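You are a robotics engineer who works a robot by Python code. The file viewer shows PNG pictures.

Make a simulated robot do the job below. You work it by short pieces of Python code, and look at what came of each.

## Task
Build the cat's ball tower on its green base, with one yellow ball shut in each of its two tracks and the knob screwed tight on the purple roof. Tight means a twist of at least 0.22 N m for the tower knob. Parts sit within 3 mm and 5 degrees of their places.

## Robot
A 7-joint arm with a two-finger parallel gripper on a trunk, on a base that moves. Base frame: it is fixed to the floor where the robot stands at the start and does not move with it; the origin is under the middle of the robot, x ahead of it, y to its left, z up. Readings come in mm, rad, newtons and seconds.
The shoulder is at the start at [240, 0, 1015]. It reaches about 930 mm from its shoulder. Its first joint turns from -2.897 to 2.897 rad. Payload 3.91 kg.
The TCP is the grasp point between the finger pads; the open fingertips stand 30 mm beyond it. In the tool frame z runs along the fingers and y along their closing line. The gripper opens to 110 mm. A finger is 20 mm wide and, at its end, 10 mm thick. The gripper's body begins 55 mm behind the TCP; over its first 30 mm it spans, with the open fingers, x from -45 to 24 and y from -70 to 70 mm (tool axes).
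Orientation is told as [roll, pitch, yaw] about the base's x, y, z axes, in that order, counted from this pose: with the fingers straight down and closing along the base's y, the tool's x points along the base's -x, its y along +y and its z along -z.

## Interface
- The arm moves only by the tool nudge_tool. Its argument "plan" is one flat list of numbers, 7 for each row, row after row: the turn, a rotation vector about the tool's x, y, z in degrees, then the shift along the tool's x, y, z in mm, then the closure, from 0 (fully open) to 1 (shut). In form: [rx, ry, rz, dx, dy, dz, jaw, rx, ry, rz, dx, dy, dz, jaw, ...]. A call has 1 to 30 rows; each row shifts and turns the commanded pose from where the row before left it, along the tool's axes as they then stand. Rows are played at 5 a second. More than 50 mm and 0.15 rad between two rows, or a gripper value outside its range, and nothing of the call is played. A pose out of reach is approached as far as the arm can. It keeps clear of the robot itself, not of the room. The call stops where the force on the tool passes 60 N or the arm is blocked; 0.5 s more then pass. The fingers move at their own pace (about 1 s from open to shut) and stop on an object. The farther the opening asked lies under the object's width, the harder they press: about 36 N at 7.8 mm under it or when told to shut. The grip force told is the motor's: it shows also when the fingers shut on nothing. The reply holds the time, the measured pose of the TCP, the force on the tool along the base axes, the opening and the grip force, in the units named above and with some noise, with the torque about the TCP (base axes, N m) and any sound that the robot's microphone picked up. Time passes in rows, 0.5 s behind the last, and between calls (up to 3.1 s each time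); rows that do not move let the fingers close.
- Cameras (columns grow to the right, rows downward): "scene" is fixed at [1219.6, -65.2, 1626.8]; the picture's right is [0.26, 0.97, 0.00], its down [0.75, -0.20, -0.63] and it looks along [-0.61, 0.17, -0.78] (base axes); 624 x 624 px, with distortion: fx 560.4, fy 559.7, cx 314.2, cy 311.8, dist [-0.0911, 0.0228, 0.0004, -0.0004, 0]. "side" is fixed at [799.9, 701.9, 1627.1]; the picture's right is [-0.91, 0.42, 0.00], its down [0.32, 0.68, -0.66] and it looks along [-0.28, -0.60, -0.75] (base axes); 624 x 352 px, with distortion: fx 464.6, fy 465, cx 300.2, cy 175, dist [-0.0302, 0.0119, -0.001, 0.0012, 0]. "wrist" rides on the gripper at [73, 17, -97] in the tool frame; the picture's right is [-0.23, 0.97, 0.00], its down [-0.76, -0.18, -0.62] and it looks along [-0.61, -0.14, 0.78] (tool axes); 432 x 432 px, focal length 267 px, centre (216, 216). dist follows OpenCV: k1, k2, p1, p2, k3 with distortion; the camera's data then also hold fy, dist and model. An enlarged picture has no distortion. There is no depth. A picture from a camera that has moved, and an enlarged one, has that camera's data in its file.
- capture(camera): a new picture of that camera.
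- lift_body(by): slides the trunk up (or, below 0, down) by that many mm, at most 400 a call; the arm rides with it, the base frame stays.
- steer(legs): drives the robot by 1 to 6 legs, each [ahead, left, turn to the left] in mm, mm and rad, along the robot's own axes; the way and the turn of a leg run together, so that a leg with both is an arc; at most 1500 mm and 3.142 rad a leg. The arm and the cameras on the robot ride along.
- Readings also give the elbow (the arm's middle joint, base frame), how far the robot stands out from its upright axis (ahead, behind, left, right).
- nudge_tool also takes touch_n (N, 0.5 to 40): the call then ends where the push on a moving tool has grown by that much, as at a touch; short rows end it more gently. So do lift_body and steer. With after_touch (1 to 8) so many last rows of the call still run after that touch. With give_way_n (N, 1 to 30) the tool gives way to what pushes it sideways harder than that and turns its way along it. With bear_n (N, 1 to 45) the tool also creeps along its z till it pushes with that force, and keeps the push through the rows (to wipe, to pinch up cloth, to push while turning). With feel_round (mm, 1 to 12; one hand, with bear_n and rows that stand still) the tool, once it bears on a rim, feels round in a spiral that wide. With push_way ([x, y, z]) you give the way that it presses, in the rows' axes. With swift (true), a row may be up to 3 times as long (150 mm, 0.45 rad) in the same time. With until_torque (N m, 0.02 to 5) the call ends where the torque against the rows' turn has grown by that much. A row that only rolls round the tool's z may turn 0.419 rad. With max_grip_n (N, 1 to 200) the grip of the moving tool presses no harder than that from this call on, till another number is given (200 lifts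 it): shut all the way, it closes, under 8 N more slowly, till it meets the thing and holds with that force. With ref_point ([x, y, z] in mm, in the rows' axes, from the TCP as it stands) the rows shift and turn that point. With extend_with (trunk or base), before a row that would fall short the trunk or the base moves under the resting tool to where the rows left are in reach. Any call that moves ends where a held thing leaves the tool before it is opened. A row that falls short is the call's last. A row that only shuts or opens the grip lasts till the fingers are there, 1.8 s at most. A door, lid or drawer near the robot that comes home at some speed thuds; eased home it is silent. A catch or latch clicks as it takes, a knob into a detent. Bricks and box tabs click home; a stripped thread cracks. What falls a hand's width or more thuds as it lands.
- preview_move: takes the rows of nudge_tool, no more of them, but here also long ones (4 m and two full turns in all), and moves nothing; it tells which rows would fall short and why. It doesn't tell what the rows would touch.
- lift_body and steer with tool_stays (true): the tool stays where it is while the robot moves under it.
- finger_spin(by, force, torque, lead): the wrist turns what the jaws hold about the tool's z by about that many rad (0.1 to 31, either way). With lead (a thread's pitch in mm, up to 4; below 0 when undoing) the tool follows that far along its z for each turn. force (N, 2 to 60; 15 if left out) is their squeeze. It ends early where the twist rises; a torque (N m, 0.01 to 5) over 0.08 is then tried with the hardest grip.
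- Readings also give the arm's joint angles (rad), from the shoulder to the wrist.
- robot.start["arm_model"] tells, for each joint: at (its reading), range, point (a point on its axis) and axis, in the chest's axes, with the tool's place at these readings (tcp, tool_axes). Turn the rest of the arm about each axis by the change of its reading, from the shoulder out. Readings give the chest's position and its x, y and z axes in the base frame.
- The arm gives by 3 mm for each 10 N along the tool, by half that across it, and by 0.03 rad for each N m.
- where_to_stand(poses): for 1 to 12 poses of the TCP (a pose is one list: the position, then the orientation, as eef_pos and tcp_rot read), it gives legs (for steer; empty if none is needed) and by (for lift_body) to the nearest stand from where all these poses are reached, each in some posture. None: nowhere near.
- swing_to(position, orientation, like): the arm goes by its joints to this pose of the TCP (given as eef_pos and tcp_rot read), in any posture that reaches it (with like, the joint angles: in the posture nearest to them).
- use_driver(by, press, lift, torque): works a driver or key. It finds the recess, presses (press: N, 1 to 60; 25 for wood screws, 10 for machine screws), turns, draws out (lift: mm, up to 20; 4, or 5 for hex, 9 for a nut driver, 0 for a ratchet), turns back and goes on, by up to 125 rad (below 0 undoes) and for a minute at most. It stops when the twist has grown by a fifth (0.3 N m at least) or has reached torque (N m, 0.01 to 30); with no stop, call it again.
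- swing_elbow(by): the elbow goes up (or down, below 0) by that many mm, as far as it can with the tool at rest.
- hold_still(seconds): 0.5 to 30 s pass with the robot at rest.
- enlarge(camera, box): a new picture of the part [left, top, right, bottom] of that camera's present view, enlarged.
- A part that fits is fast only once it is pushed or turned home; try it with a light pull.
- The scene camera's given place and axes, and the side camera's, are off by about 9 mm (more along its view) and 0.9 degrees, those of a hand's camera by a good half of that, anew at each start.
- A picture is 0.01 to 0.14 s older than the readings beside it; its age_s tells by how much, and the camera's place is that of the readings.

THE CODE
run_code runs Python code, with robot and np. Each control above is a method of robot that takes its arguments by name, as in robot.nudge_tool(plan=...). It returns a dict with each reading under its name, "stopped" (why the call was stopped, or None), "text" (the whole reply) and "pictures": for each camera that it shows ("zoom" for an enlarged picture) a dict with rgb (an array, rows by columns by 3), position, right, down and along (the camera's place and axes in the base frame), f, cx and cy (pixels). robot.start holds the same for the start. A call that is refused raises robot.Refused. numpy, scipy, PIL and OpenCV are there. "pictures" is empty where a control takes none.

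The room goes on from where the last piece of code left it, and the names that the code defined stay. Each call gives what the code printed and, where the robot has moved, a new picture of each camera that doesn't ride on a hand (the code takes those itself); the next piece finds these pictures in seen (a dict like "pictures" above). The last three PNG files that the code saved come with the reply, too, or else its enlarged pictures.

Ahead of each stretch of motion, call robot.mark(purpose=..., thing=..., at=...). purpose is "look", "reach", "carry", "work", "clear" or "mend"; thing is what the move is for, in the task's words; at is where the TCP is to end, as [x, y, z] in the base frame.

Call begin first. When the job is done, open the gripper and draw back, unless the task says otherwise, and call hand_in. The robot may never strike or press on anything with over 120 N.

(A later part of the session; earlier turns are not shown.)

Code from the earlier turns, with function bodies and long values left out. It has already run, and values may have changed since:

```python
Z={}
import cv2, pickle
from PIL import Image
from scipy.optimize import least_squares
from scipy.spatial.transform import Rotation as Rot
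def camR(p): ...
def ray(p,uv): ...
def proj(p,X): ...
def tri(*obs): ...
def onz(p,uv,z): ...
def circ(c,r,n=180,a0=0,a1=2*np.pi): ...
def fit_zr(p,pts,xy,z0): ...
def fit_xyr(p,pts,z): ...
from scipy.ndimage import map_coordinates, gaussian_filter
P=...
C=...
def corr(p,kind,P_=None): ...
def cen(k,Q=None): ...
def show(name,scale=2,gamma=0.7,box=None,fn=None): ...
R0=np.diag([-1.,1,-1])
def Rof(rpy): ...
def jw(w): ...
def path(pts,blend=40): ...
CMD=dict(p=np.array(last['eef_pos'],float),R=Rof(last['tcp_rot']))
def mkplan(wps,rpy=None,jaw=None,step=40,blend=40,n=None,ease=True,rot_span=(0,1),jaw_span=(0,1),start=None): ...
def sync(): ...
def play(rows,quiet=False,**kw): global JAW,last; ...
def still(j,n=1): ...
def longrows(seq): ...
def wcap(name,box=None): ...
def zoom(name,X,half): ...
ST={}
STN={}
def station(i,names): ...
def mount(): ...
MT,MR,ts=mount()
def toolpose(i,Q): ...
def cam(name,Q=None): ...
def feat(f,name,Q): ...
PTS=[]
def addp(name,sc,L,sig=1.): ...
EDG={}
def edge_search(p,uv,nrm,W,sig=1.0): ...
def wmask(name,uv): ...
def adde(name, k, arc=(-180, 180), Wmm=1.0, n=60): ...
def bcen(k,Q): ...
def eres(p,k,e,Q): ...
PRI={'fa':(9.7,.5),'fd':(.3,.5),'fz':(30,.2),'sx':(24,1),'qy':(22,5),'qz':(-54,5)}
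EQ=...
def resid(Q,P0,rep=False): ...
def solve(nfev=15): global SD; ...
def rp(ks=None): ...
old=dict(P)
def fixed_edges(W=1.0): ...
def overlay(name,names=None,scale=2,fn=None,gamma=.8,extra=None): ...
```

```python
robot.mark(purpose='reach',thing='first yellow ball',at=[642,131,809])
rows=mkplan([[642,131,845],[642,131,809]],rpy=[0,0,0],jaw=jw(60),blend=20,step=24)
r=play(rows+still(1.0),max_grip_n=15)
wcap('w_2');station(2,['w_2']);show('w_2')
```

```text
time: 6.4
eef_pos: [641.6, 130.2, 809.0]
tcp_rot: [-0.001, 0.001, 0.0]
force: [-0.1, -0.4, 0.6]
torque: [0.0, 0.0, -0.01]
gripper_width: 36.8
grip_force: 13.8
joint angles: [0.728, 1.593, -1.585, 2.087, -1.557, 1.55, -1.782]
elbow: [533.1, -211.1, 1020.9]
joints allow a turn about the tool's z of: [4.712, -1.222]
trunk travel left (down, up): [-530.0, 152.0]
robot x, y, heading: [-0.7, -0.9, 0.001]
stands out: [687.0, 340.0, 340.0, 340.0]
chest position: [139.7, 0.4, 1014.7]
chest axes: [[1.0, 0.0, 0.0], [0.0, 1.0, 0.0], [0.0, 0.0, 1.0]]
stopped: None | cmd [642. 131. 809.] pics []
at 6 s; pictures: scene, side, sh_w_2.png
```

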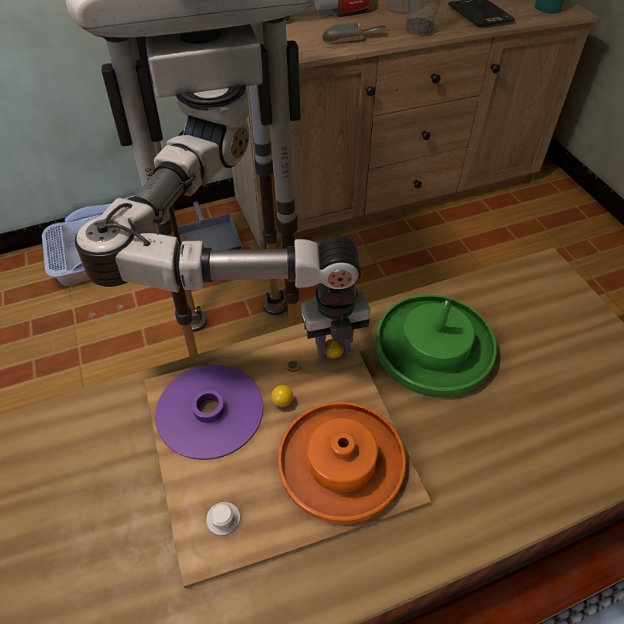

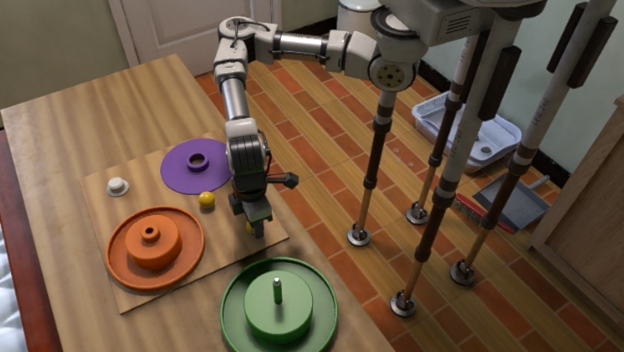

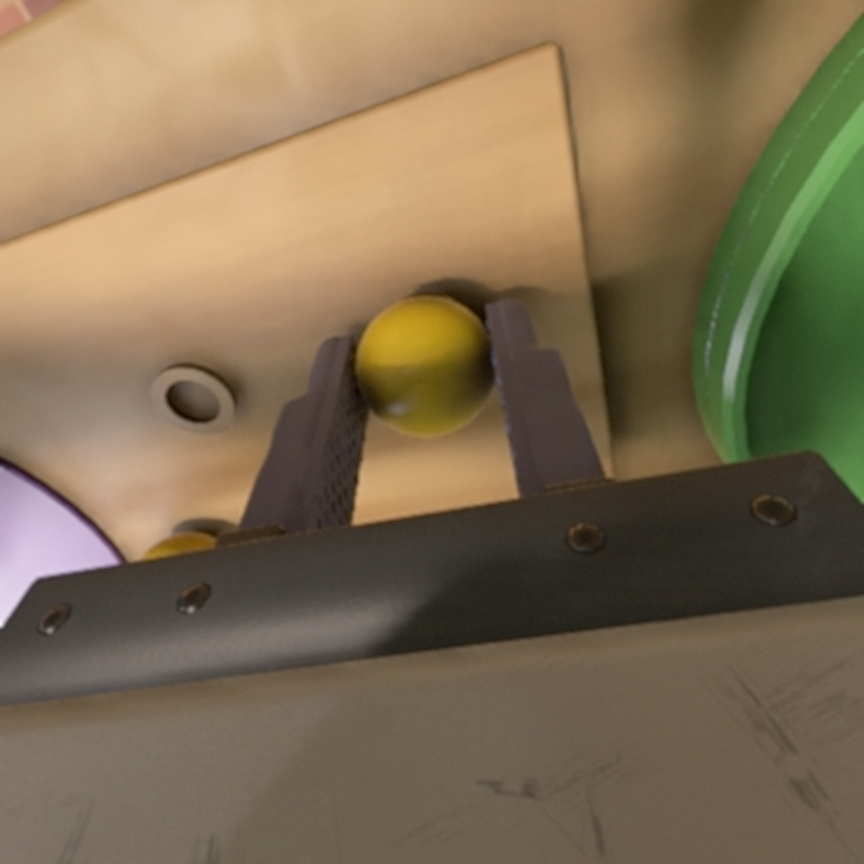

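```python
zoom('s_h2',[642,131,820],52);wcap('w_2a',[60,10,300,250]);station(2,['s_h2','w_2a'])
print(toolpose(2,P)[0])
robot.mark(purpose='carry',thing='first yellow ball',at=[581.5,328.7,813])
r=play(mkplan([[642,131,864],[581.5,328.7,872],[581.5,328.7,840]],blend=[40,26],step=36))
wcap('w_3');wcap('w_3a',[100,60,332,292]);zoom('s_h3',[590,328.7,860],52);zoom('d_h3',[600,328.7,850],60);station(3,['w_3','w_3a','s_h3','d_h3'])
print(toolpose(3,P)[0],mount()[2])
overlay('w_3',scale=3);show('s_h3');show('d_h3')
```

```text
[641.765 131.192 810.807]
time: 8.9
eef_pos: [581.0, 327.6, 839.1]
tcp_rot: [-0.001, 0.001, 0.0]
force: [-0.7, -0.9, -0.3]
torque: [0.01, -0.02, -0.04]
gripper_width: 36.8
grip_force: 13.8
joint angles: [0.188, 1.656, -1.555, 1.904, -1.484, 1.56, -1.426]
elbow: [598.1, -33.3, 1047.6]
joints allow a turn about the tool's z of: [4.538, -1.571]
trunk travel left (down, up): [-530.0, 152.0]
robot x, y, heading: [-0.7, -0.9, 0.001]
stands out: [665.0, 340.0, 385.0, 340.0]
chest position: [139.7, 0.4, 1015.4]
chest axes: [[1.0, 0.0, 0.0], [0.0, 1.0, 0.0], [0.0, 0.0, 1.0]]
stopped: None | cmd [581.5 328.7 840. ] pics []
[581.516 328.84  840.569] [[ 72.911  14.731 -96.442]
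 [ 73.889  14.461 -96.315]
 [ 73.098  15.902 -98.243]
 [ 72.798  16.302 -97.844]]
at 9 s; pictures: scene, side, ov_w_3.png, sh_s_h3.png, sh_d_h3.png
```

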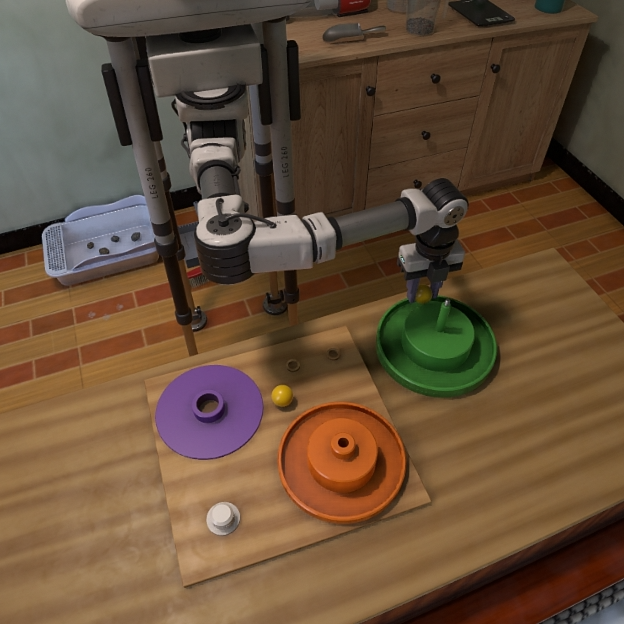

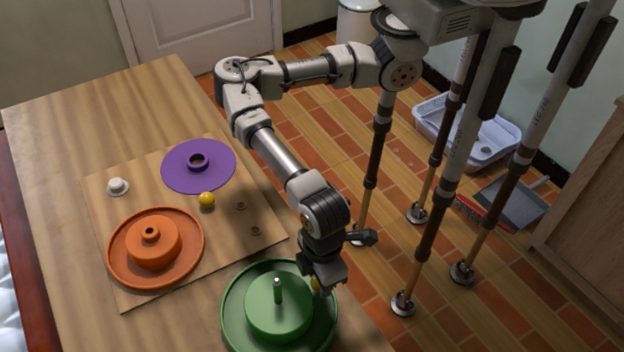

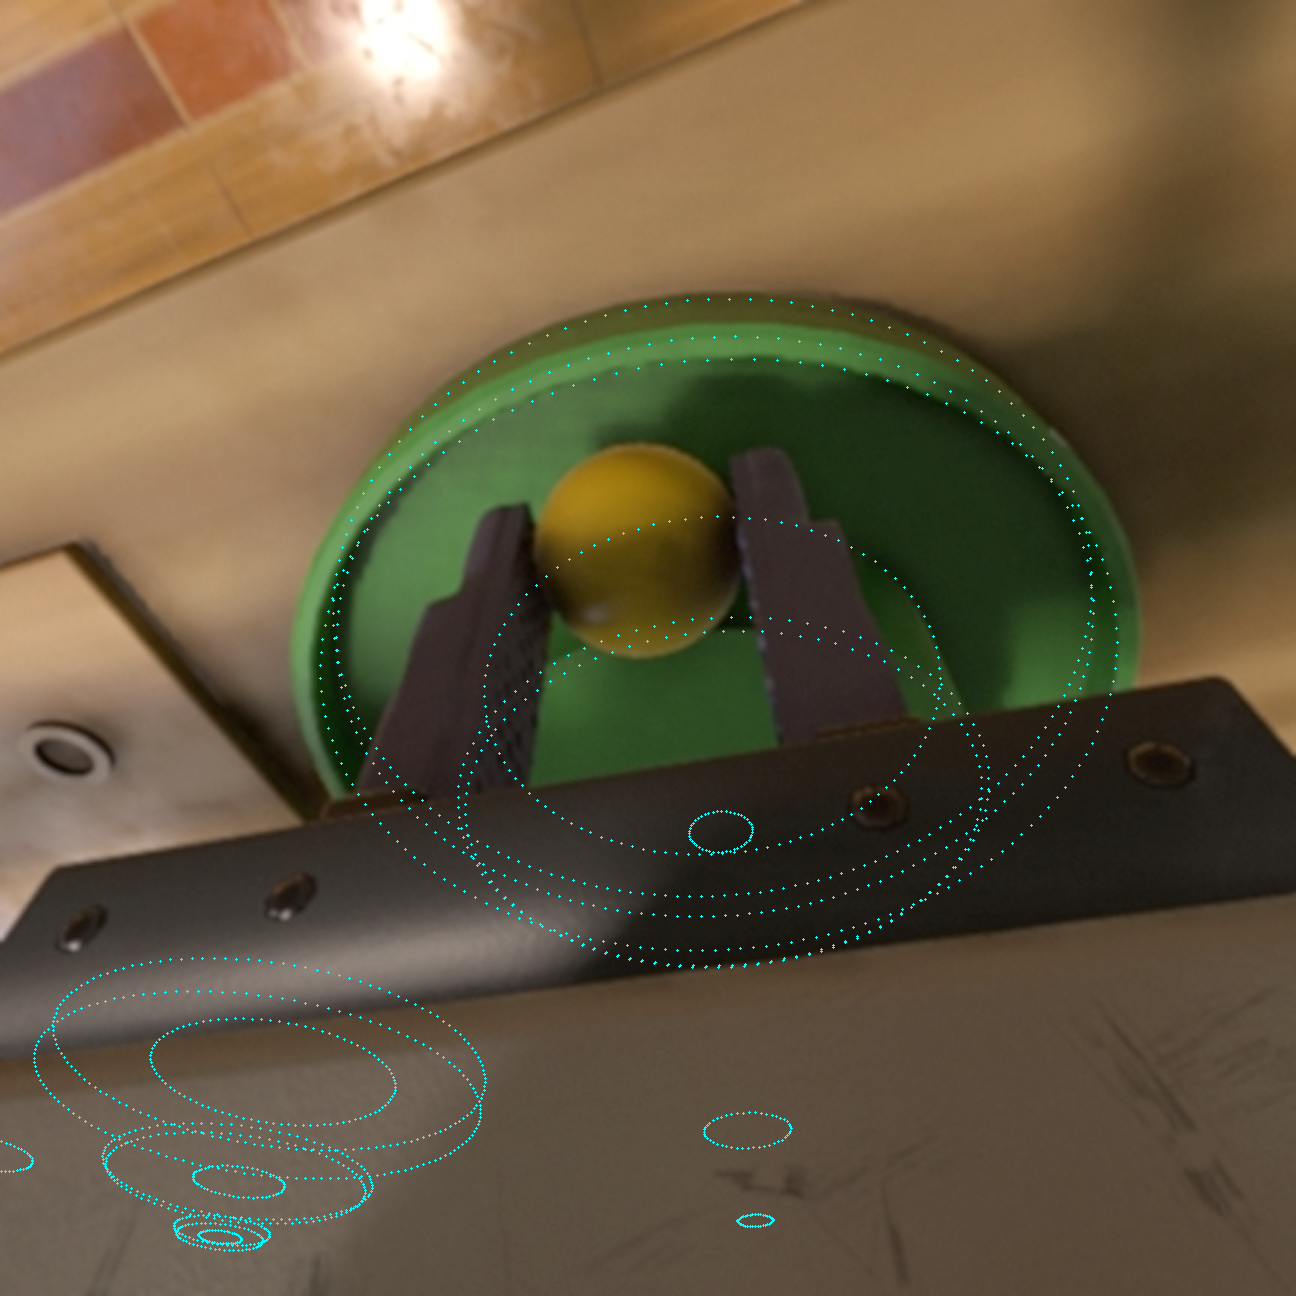

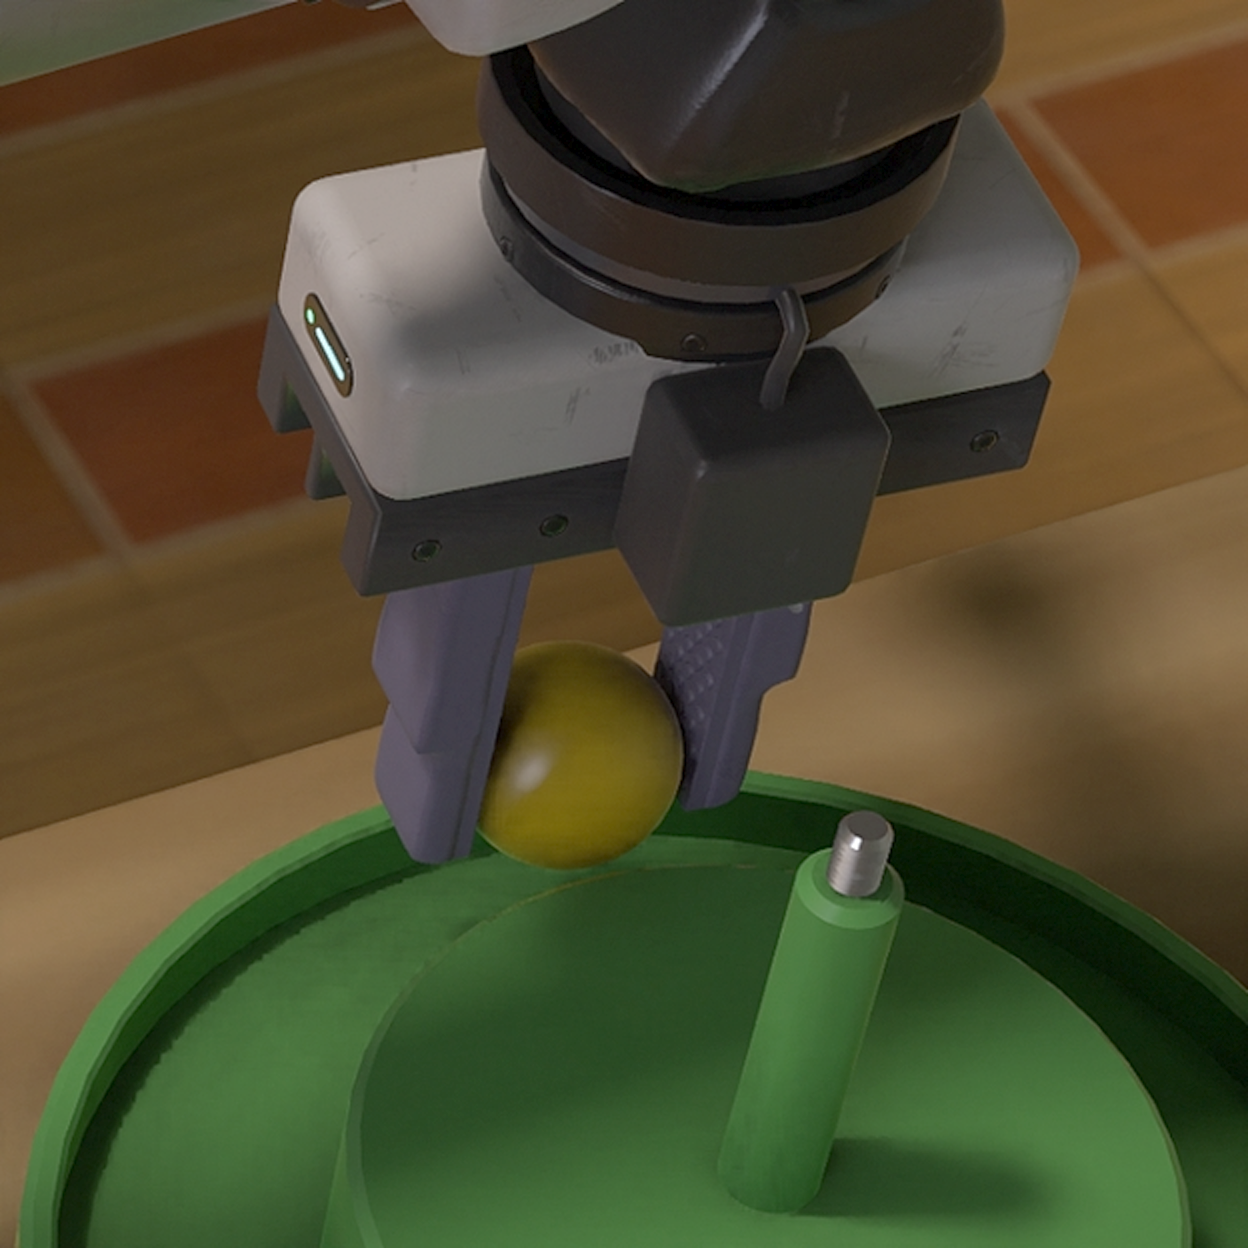

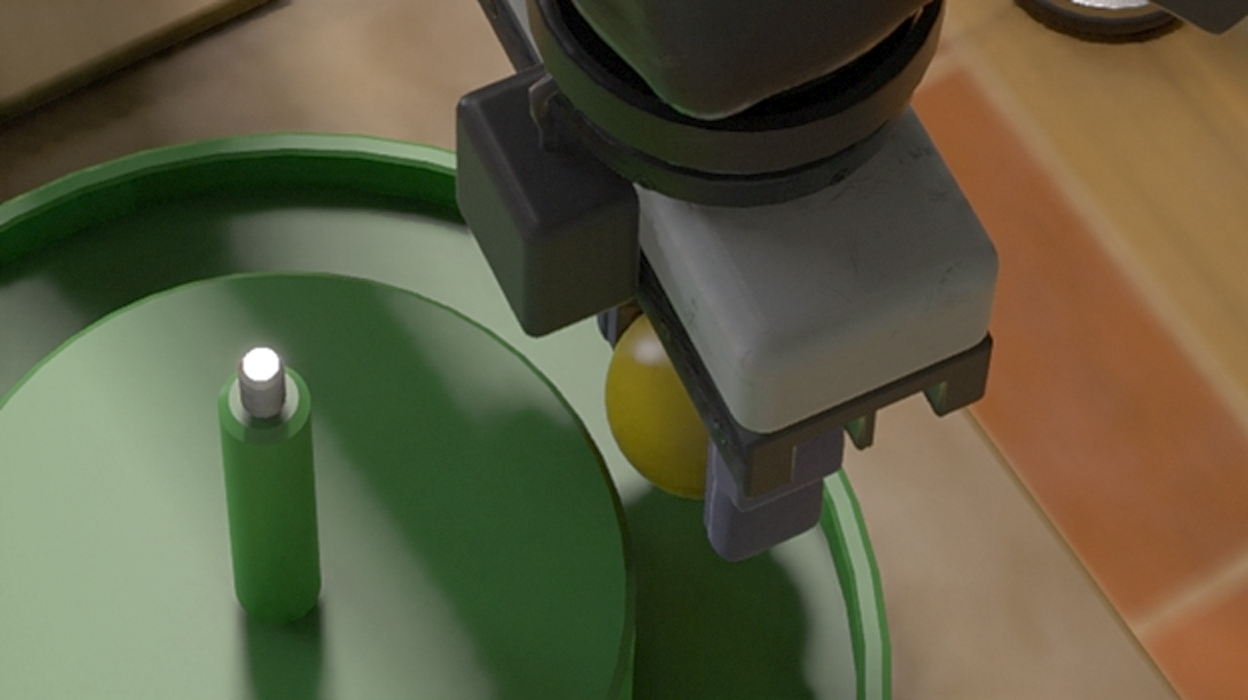

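```python
ST[0]['cmd']=np.array(robot.start['eef_pos']);ST[1]['cmd']=np.array([645,126,880.]);ST[2]['cmd']=np.array([642,131,809.]);ST[3]['cmd']=np.array([581.5,328.7,840.])
def rebase():
    global MT,MR
    MT,MR,ts=mount();MT=ts.mean(0)
    for p in ST.values():
        Rc=Rot.from_matrix(camR(p).T).as_matrix()@MR.T
        R=Rot.from_matrix(np.array([Rc,Rof(p['rpy'])])).mean().as_matrix()
        p['R']=R;p['tc']=p['position']-Rc@MT;p['t']=(p['tc']+p['tcp']+p['cmd'])/3
def station(i,names):
    ST[i]=Z[f'w_{i}'];ST[i].setdefault('cmd',CMD['p'].copy())
    for n in names: STN[n]=i
    for j in range(6): P.setdefault(f't{i}_{j}',0.)
    rebase()
def toolpose(i,Q):
    p=ST[i];d=np.array([Q[f't{i}_{j}'] for j in range(6)])
    return p['t']+d[:3],Rot.from_rotvec(np.radians(d[3:])).as_matrix()@p['R']
rebase()
addp('s_h3',2,[(('scr',-1,-2),(426.5,550)),(('scr',-1,-1),(553.5,525)),(('scr',-1,2),(984,440)),(('tip',-1,-1),(469,857)),(('tip',-1,1),(688,810))])
addp('w_2',2,[('ring',(193,398)),('cA',(553,43))],1);addp('w_3',3,[('cA',(65,546))],1)
addp('w_3',3,[(('tip',1,-1),(529,502)),(('tip',1,1),(728,458))],1)
P.update(bhx=581.5,bhy=328.7,bhz=818.9);P['g_floor_r']=110;P['g_floor_z']=P['g_hubbot_z'];EQ.append(('g_floor_z','g_hubbot_z'))
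adde('s_h3','bh',Wmm=1.5);adde('w_3a','bh',Wmm=1.5)
adde('w_1b','g_hubbot',(-60,60),1.5);adde('w_1c','p_hole',Wmm=1.5);adde('w_1c','p_colbot',(-70,70),1.5);adde('w_3a','g_hubflat',(-5,6),1.0,n=12)
adde('s_h3','g_floor',(150,220),1.5);adde('d_base','g_floor',(150,220),1.5)
solve();rp([k for k in P if SD[k]<30 and k[0]!='t'])
for i in ST: print(i,ST[i]['cmd'],ST[i]['tcp']-ST[i]['cmd'],ST[i]['tc']-ST[i]['cmd'],toolpose(i,P)[0]-ST[i]['cmd'])
overlay('s_h3');overlay('w_3a')
```

```text
w_0 ('tip', -1, 1) [0.804 2.894]
d_pu b1 52 -0.24 0.49
d_pu b2 59 -0.31 0.63
d_h1 b2 59 0.09 0.71
w_1a b1 60 0.28 0.84
d_post g_postbot 49 0.17 0.53
d_pu p_colch 55 0.45 0.45
s_h3 g_floor 23 -2.63 2.63
cost 129.9600280527642
gx=668.92(0.27), gy=328.13(0.27), ox=853.81(0.47), oy=82.89(0.39), px=701.06(0.48), py=-114.37(0.54), kx=900.28(0.62), ky=-122.41(0.61), b1x=641.51(0.29), b1y=130.29(0.26), b2x=716.89(0.39), b2y=14.98(0.39), bz=787.25(0.42), br=18.97(0.04), g_hubflat_z=814.99(0.37), g_hubflat_r=63.87(0.13), g_hubch_z=813.15(0.48), g_hubch_r=66.11(0.17), g_hubbot_z=771.68(0.48), g_hubbot_r=66.10(0.17), g_floor_z=771.68(0.48), g_floor_r=109.07(0.28), g_postch_z=884.10(0.38), g_postch_r=8.03(0.03), g_postbot_z=814.98(0.37), g_postbot_r=8.03(0.05), g_stud_z=898.19(0.39), g_stud_r=3.02(0.03), o_hole_z=836.02(0.47), o_hole_r=8.53(0.07), o_neckflat_z=836.02(0.48), o_neckch_z=833.87(0.56), o_neckch_r=18.98(0.15), o_neckbot_z=816.10(0.57), o_neckbot_r=18.98(0.15), o_hubflat_z=816.10(0.58), o_hubch_z=813.78(0.56), o_hubch_r=55.94(0.15), o_hubbot_z=771.97(0.56), o_hubbot_r=55.94(0.16), p_hole_z=791.61(0.49), p_hole_r=19.50(0.07), p_colch_z=790.75(0.54), p_colch_r=27.99(0.15), p_colbot_z=771.67(0.54), p_colbot_r=27.98(0.14), p_disc_z=770.32(0.66), p_disc_r=95.01(0.25), k_top_z=794.34(0.52), k_top_r=14.01(0.04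), k_ch_z=790.17(0.53), k_ch_r=17.98(0.09), k_fl_z=772.18(0.57), k_fl_r=26.03(0.07), s0=0.40(0.96), s1=0.71(1.10), s2=-12.08(1.49), s3=-0.61(0.06), s4=-0.04(0.05), s5=0.22(0.05), d0=3.58(0.85), d1=-3.02(0.87), d2=-6.80(1.44), d3=0.01(0.05), d4=0.00(0.05), d5=-0.00(0.06), w0=2.72(0.18), w1=3.29(0.35), w2=-7.72(0.32), w3=-0.07(0.13), w4=-0.19(0.07), w5=-0.12(0.07), fa=9.53(0.13), fd=0.83(0.11), fz=30.02(0.20), sx=23.06(0.24), sy1=25.20(0.12), sy2=45.92(0.15), sz=-63.96(0.35), qx=5.56(0.23), qy=16.78(1.16), qz=-49.58(1.42), ringx=647.14(0.38), ringy=50.50(0.39), cAx=579.19(0.34), cAy=175.18(0.30), cBx=606.30(0.88), cBy=-222.61(0.89), ringz=770.85(0.56), board=765.49(0.62), bhx=581.82(0.26), bhy=328.53(0.26), bhz=819.22(0.38)
0 [ 261.2  397.3 1049.4] [0. 0. 0.] [ 0.233 -0.614 -0.791] [ 0.142 -0.302 -0.447]
1 [645. 126. 880.] [ 0.6  0.5 -0.2] [ 0.025  0.003 -1.049] [-0.034 -0.157 -0.343]
2 [642. 131. 809.] [-0.4 -0.8  0. ] [-0.406 -0.366  0.988] [-0.265 -0.342  0.433]
3 [581.5 328.7 840. ] [-0.5 -1.1 -0.9] [-0.155 -0.419 -0.249] [-0.042 -0.132 -0.397]
at 9 s; pictures: ov_s_h3.png, ov_w_3a.png
```

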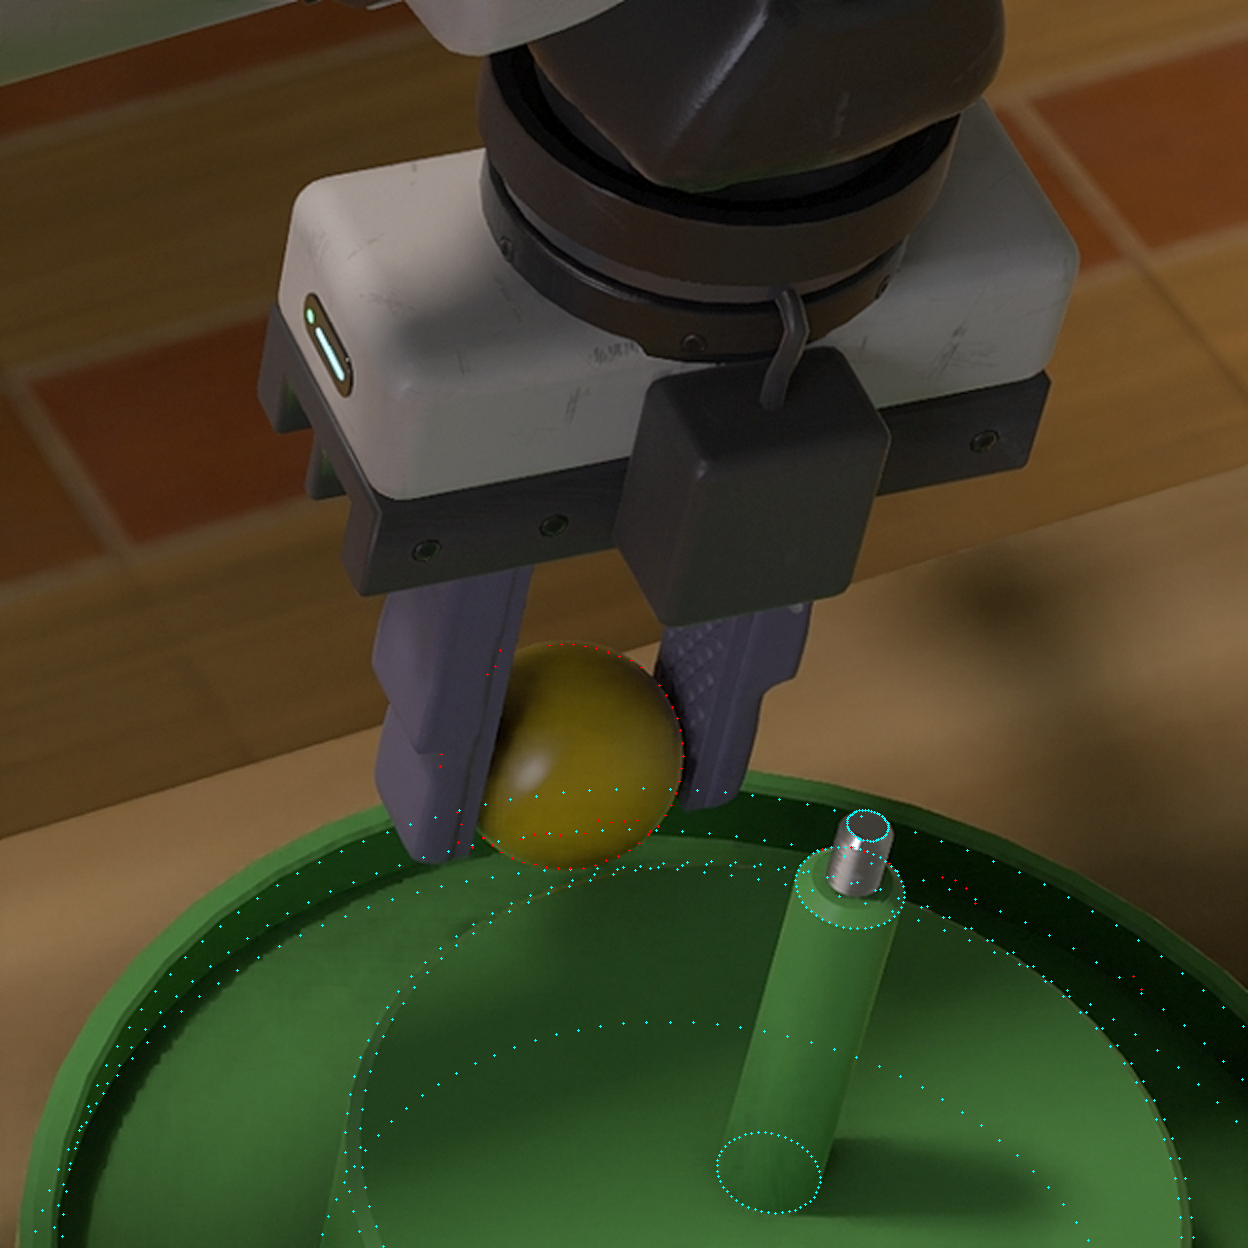

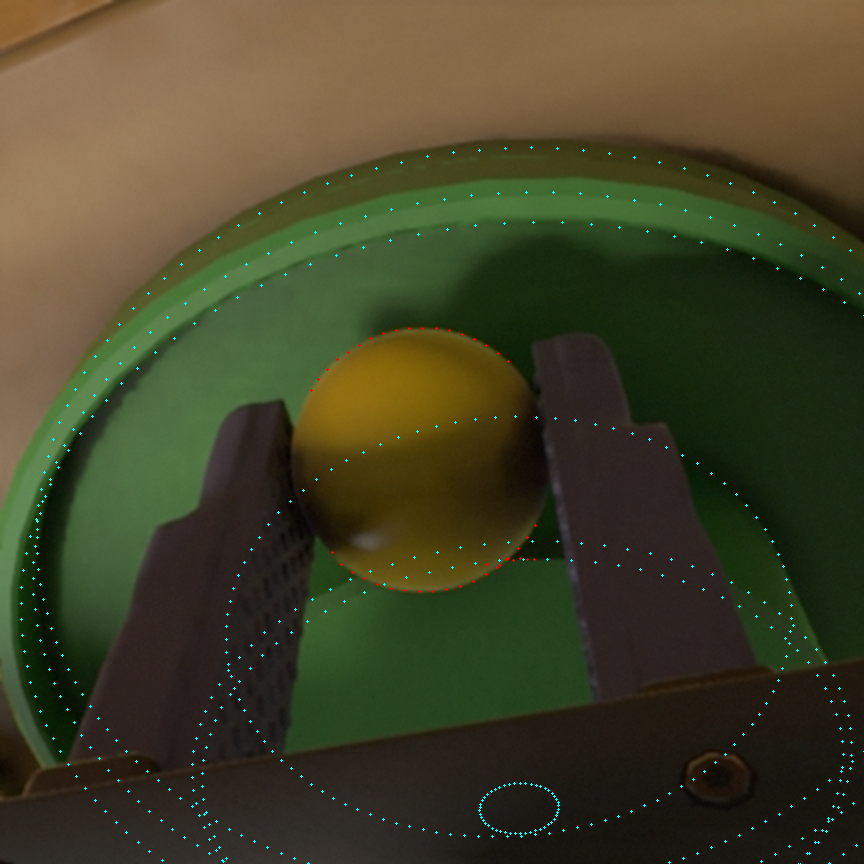

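```python
EDG.pop(('s_h3','g_floor'))
robot.mark(purpose='carry',thing='first yellow ball',at=[581,328.5,812])
r=play(mkplan([[581,328.5,812]],n=5)+still(1.0)+still(jw(48)))
wcap('w_4');station(4,['w_4']);show('w_4')
```

```text
time: 10.7
eef_pos: [581.5, 329.3, 811.5]
tcp_rot: [-0.001, 0.001, 0.0]
force: [-0.5, 0.4, 0.3]
mean force: [-0.09, -0.19, -0.2]
torque: [0.0, 0.0, 0.01]
gripper_width: 47.8
grip_force: 0.1
joint angles: [0.187, 1.623, -1.604, 1.908, -1.529, 1.524, -1.422]
elbow: [596.2, -30.8, 1033.5]
joints allow a turn about the tool's z of: [4.363, -1.571]
trunk travel left (down, up): [-530.0, 152.0]
robot x, y, heading: [-0.7, -0.9, 0.001]
stands out: [664.0, 340.0, 385.0, 340.0]
chest position: [139.7, 0.4, 1015.4]
chest axes: [[1.0, 0.0, 0.0], [0.0, 1.0, 0.0], [0.0, 0.0, 1.0]]
stopped: None | cmd [581.  328.5 812. ] pics []
at 11 s; pictures: scene, side, sh_w_4.png
```

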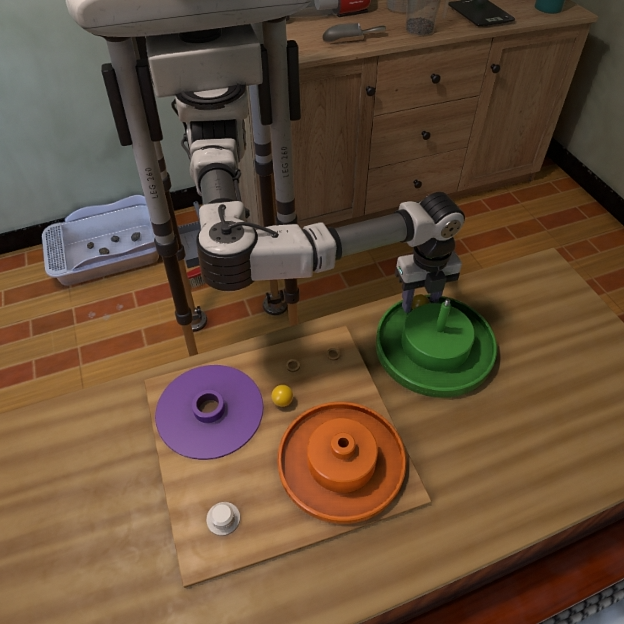

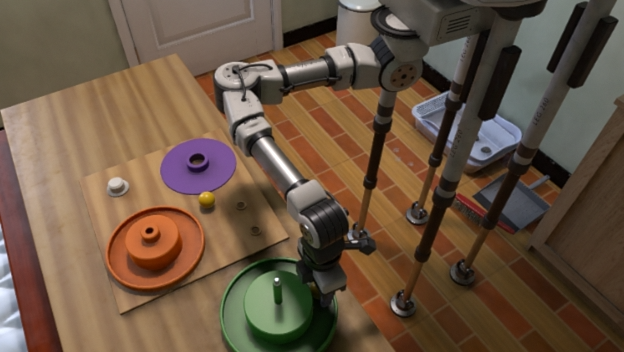

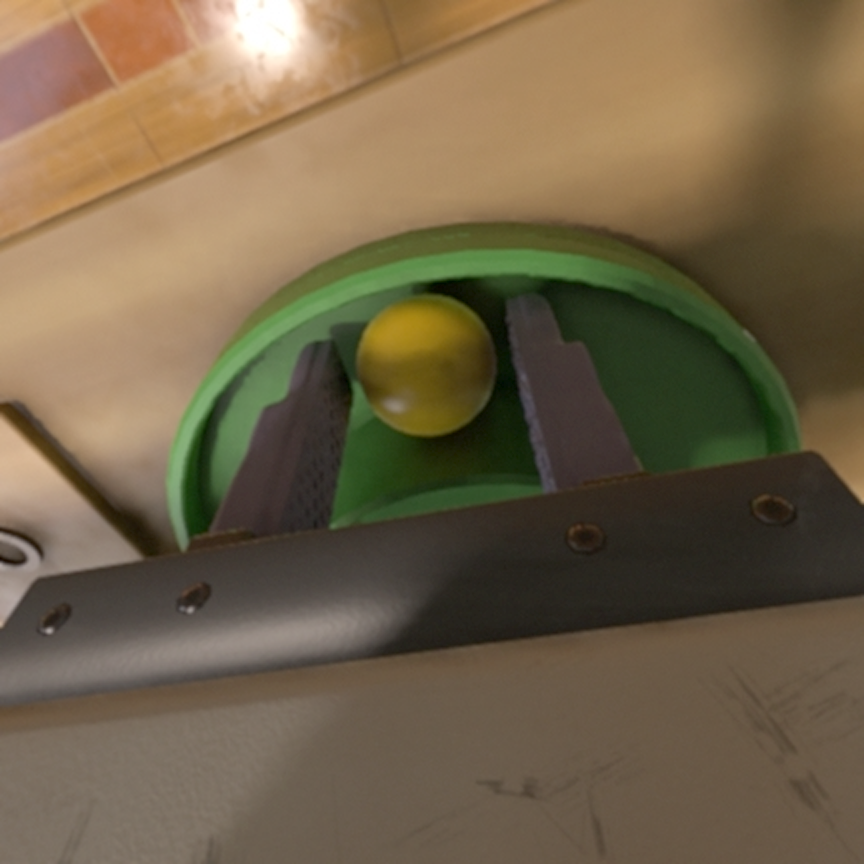

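```python
robot.mark(purpose='clear',thing='first yellow ball',at=[581,328.5,865])
r=play(mkplan([[581,328.5,865]],n=3),quiet=True)
robot.mark(purpose='reach',thing='orange track tier',at=[854,83,848])
r=play(mkplan([[622,240,905],[854,83,915],[854,83,885]],jaw=jw(62),blend=[50,28],step=42))
wcap('w_5');wcap('w_5a',[120,70,320,270]);zoom('s_h5',[854,83,880],56);zoom('d_h5',[854,83,870],60);station(5,['w_5','w_5a','s_h5','d_h5'])
overlay('w_5a',scale=3);overlay('s_h5');overlay('d_h5')
```

```text
time: 14.7
eef_pos: [853.9, 83.4, 885.7]
tcp_rot: [0.001, 0.001, 0.002]
force: [-0.9, 0.6, 0.2]
torque: [0.04, 0.01, -0.01]
gripper_width: 61.7
grip_force: 0.1
joint angles: [0.499, 1.67, -1.504, 1.258, -1.494, 1.665, -2.377]
elbow: [569.9, -141.7, 1053.6]
joints allow a turn about the tool's z of: [5.411, -0.524]
trunk travel left (down, up): [-530.0, 152.0]
robot x, y, heading: [-0.7, -0.9, 0.001]
stands out: [905.0, 340.0, 340.0, 340.0]
chest position: [139.7, 0.4, 1015.4]
chest axes: [[1.0, 0.0, 0.0], [0.0, 1.0, 0.0001], [0.0, -0.0001, 1.0]]
stopped: None | cmd [854.  83. 885.] pics []
at 15 s; pictures: scene, side, ov_w_5a.png, ov_s_h5.png, ov_d_h5.png
```

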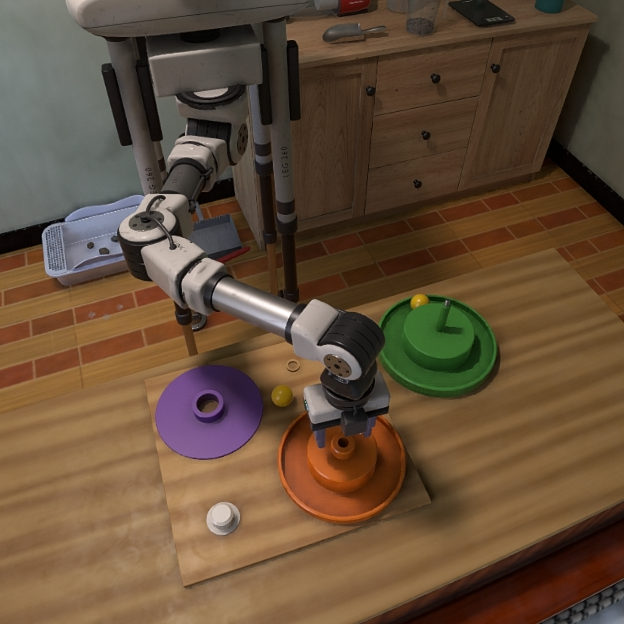

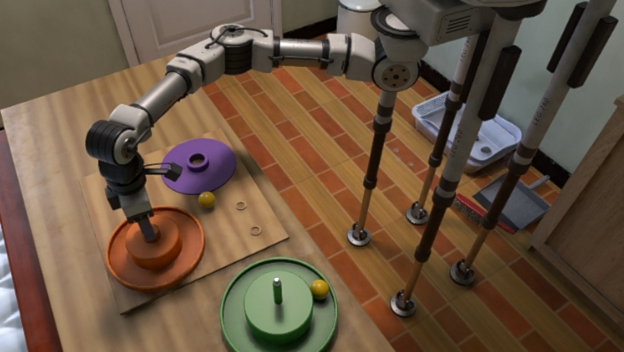

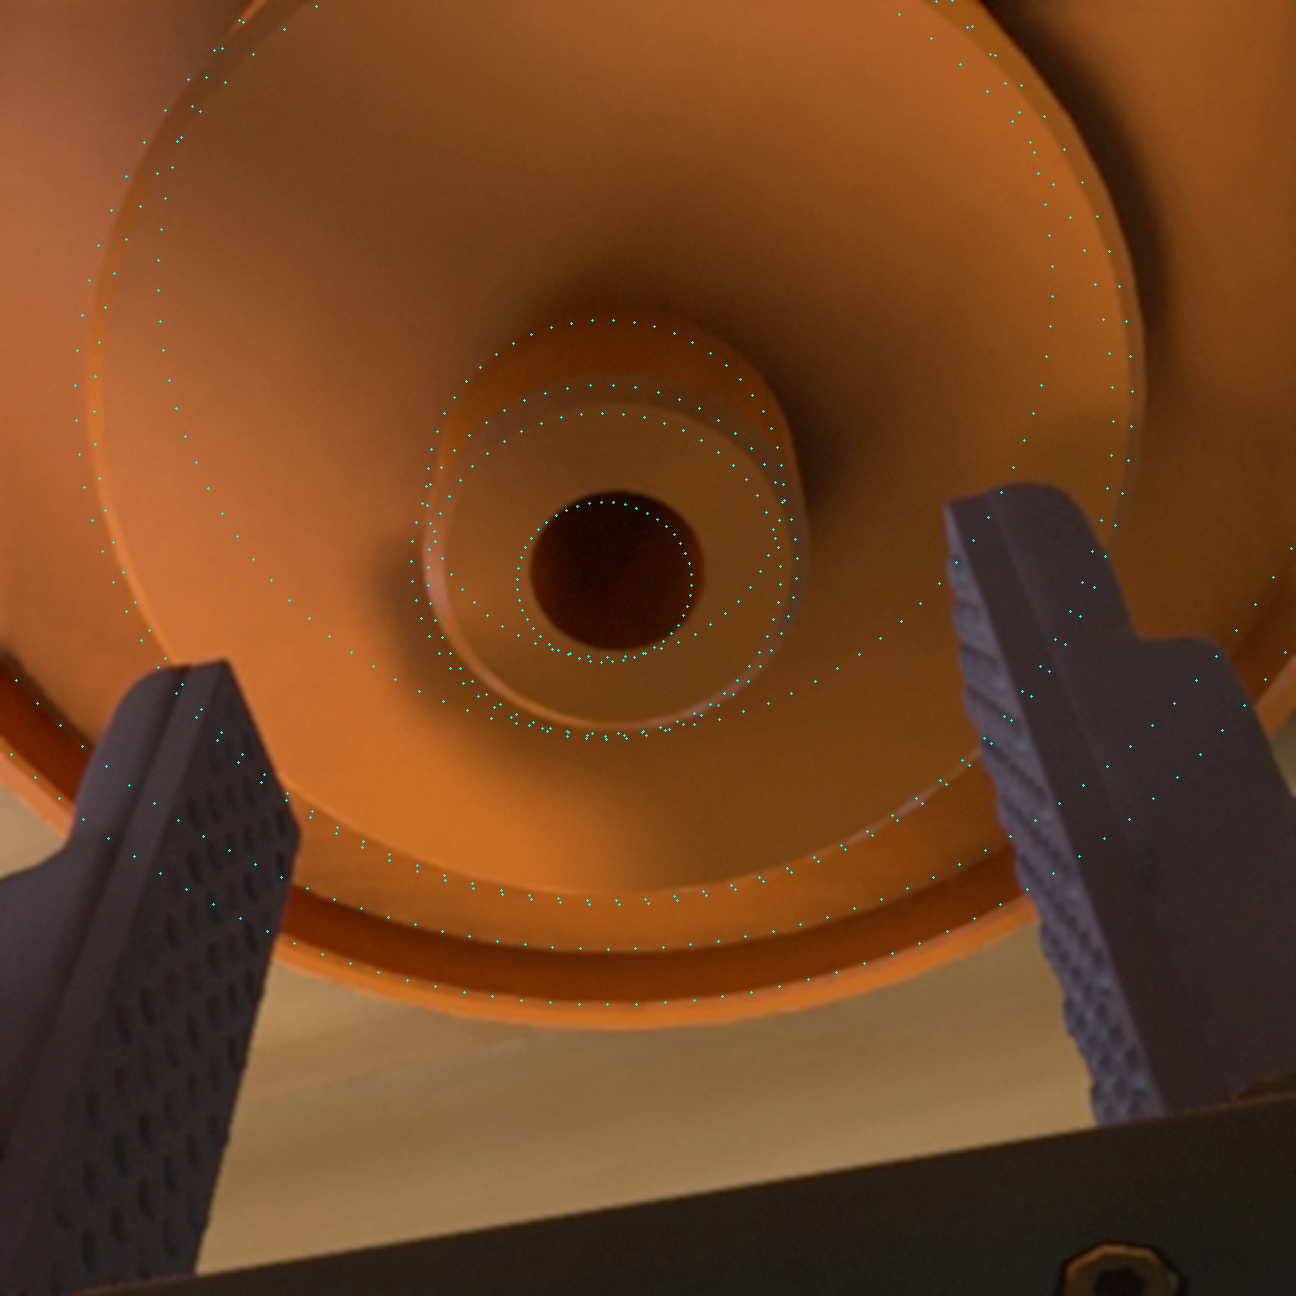

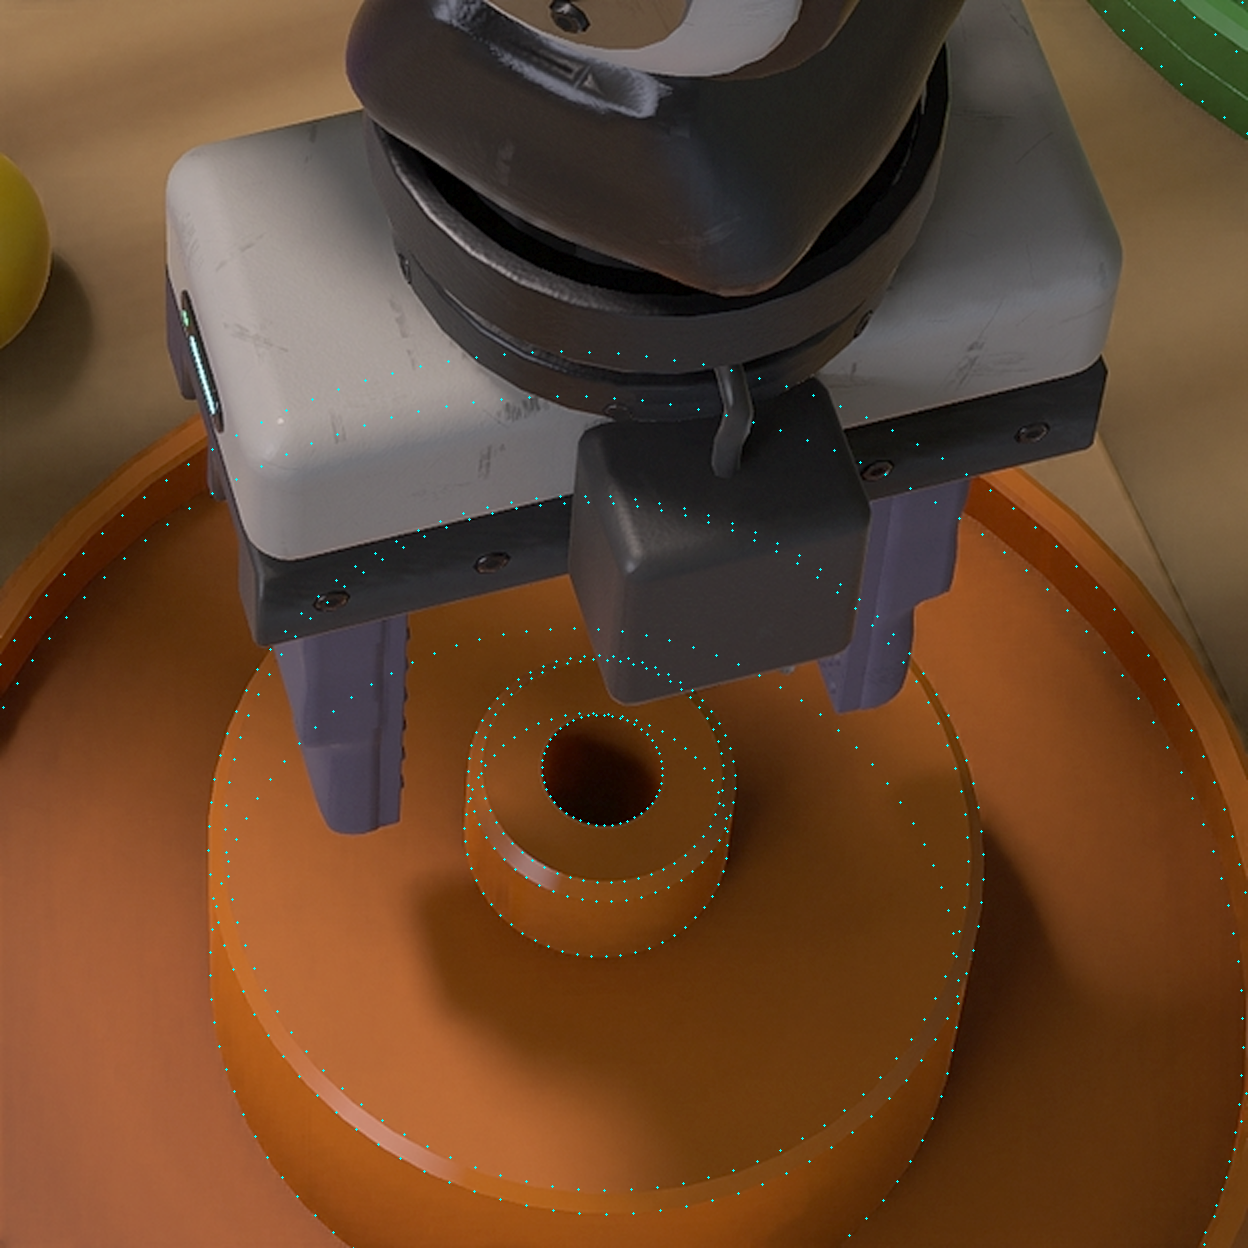

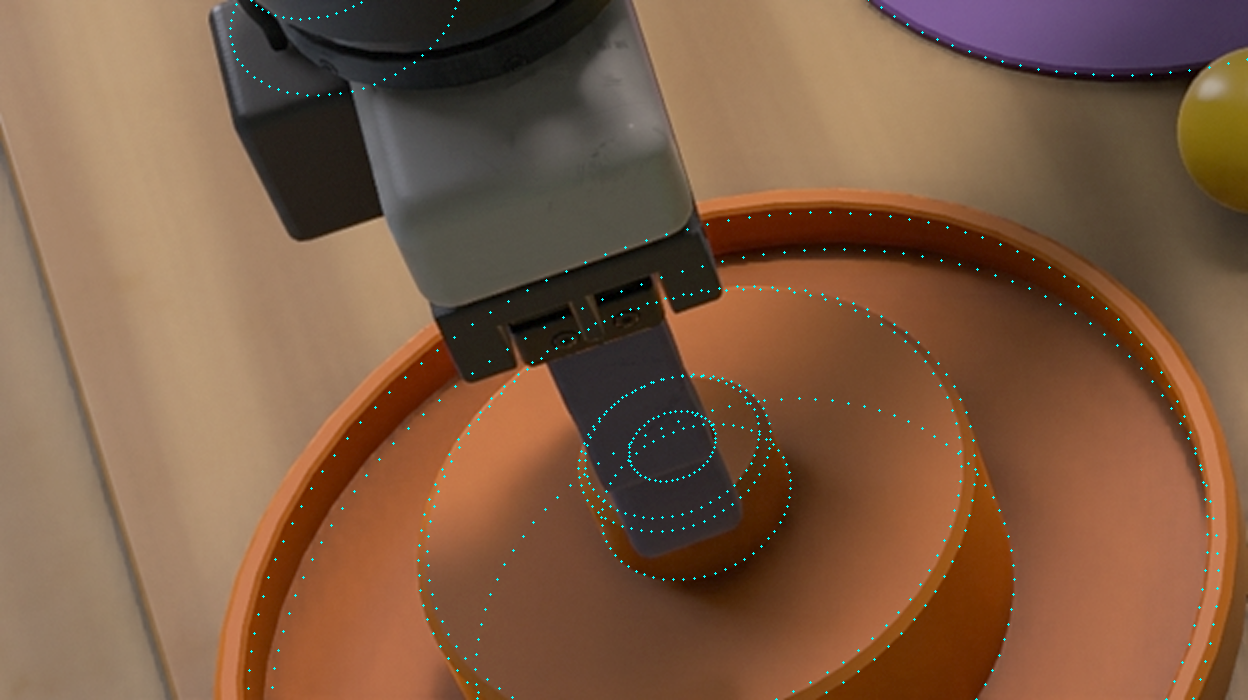

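```python
def loosen():
    for i in ST:
        for j in range(6): PRI[f't{i}_{j}']=(0,.6 if j<3 else .1)
loosen()
addp('s_h5',2,[(('scr',-1,-2),(331,600.5)),(('scr',-1,-1),(491,562)),(('scr',-1,1),(877,469)),(('scr',-1,2),(1032,432.5)),(('tip',-1,-1),(400,822)),(('tip',-1,1),(839,714))])
addp('w_5a',3,[(('tip',1,-1),(226,658)),(('tip',-1,-1),(302,832)),(('tip',1,1),(944,503))])
addp('d_h5',2,[(('q',-1,1),(565,340)),(('q',1,1),(625,319))],1.5)
adde('w_5a','o_hole',Wmm=2.8);solve();adde('w_5a','o_hole',Wmm=1);adde('w_5a','o_neckbot',(-70,70),1);adde('w_5','o_hubbot',(-50,50),1.5);solve()
rp(['gx','gy','ox','oy','o_hole_z','o_hubflat_z','g_hubflat_z','g_stud_z','w0','w1','w2','w3','w4','w5'])
def strep():
    for i in ST: print(i,ST[i]['cmd'],ST[i]['tcp']-ST[i]['cmd'],ST[i]['tc']-ST[i]['cmd'],toolpose(i,P)[0]-ST[i]['cmd'],np.degrees(Rot.from_matrix(toolpose(i,P)[1]@R0).as_rotvec()))
strep();overlay('w_5',scale=2)
```

```text
w_0 ('tip', -1, 1) [0.765 2.988]
d_pu b1 52 -0.2 0.48
d_pu b2 59 -0.37 0.68
d_h1 b2 59 0.09 0.73
w_1a b1 60 0.27 0.89
d_post g_postbot 49 0.2 0.52
cost 117.56431478185655
w_0 ('tip', -1, 1) [0.778 2.989]
d_pu b1 52 -0.2 0.49
d_pu b2 59 -0.37 0.68
d_h1 b2 59 0.09 0.74
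w_1a b1 60 0.27 0.89
d_post g_postbot 49 0.21 0.52
d_pu p_colch 55 0.45 0.45
cost 122.01407561807387
gx=668.78(0.35), gy=328.47(0.38), ox=853.61(0.45), oy=83.66(0.41), o_hole_z=835.66(0.47), o_hubflat_z=815.83(0.56), g_hubflat_z=814.89(0.45), g_stud_z=897.93(0.43), w0=2.93(0.18), w1=3.52(0.31), w2=-7.40(0.33), w3=-0.11(0.11), w4=-0.22(0.07), w5=-0.12(0.07)
0 [ 261.2  397.3 1049.4] [0. 0. 0.] [ 0.487 -0.401 -0.783] [ 0.355 -0.396 -0.786] [-0.052  0.066 -0.07 ]
1 [645. 126. 880.] [ 0.6  0.5 -0.2] [ 0.28   0.216 -1.04 ] [ 0.072  0.327 -0.504] [-0.017  0.019 -0.22 ]
2 [642. 131. 809.] [-0.4 -0.8  0. ] [-0.152 -0.153  0.996] [-0.245  0.091  0.633] [-0.057  0.086 -0.022]
3 [581.5 328.7 840. ] [-0.5 -1.1 -0.9] [ 0.099 -0.206 -0.241] [-0.044  0.205 -0.49 ] [-0.141  0.045  0.015]
4 [581.  328.5 812. ] [ 0.5  0.8 -0.5] [ 0.491  0.146 -0.156] [ 0.33   0.315 -0.219] [-0.111  0.074  0.006]
5 [854.  83. 885.] [-0.1  0.4  0.7] [-1.108  0.199  0.325] [-0.392 -0.693  0.702] [ 0.012 -0.036  0.071]
at 15 s; pictures: ov_w_5.png
```

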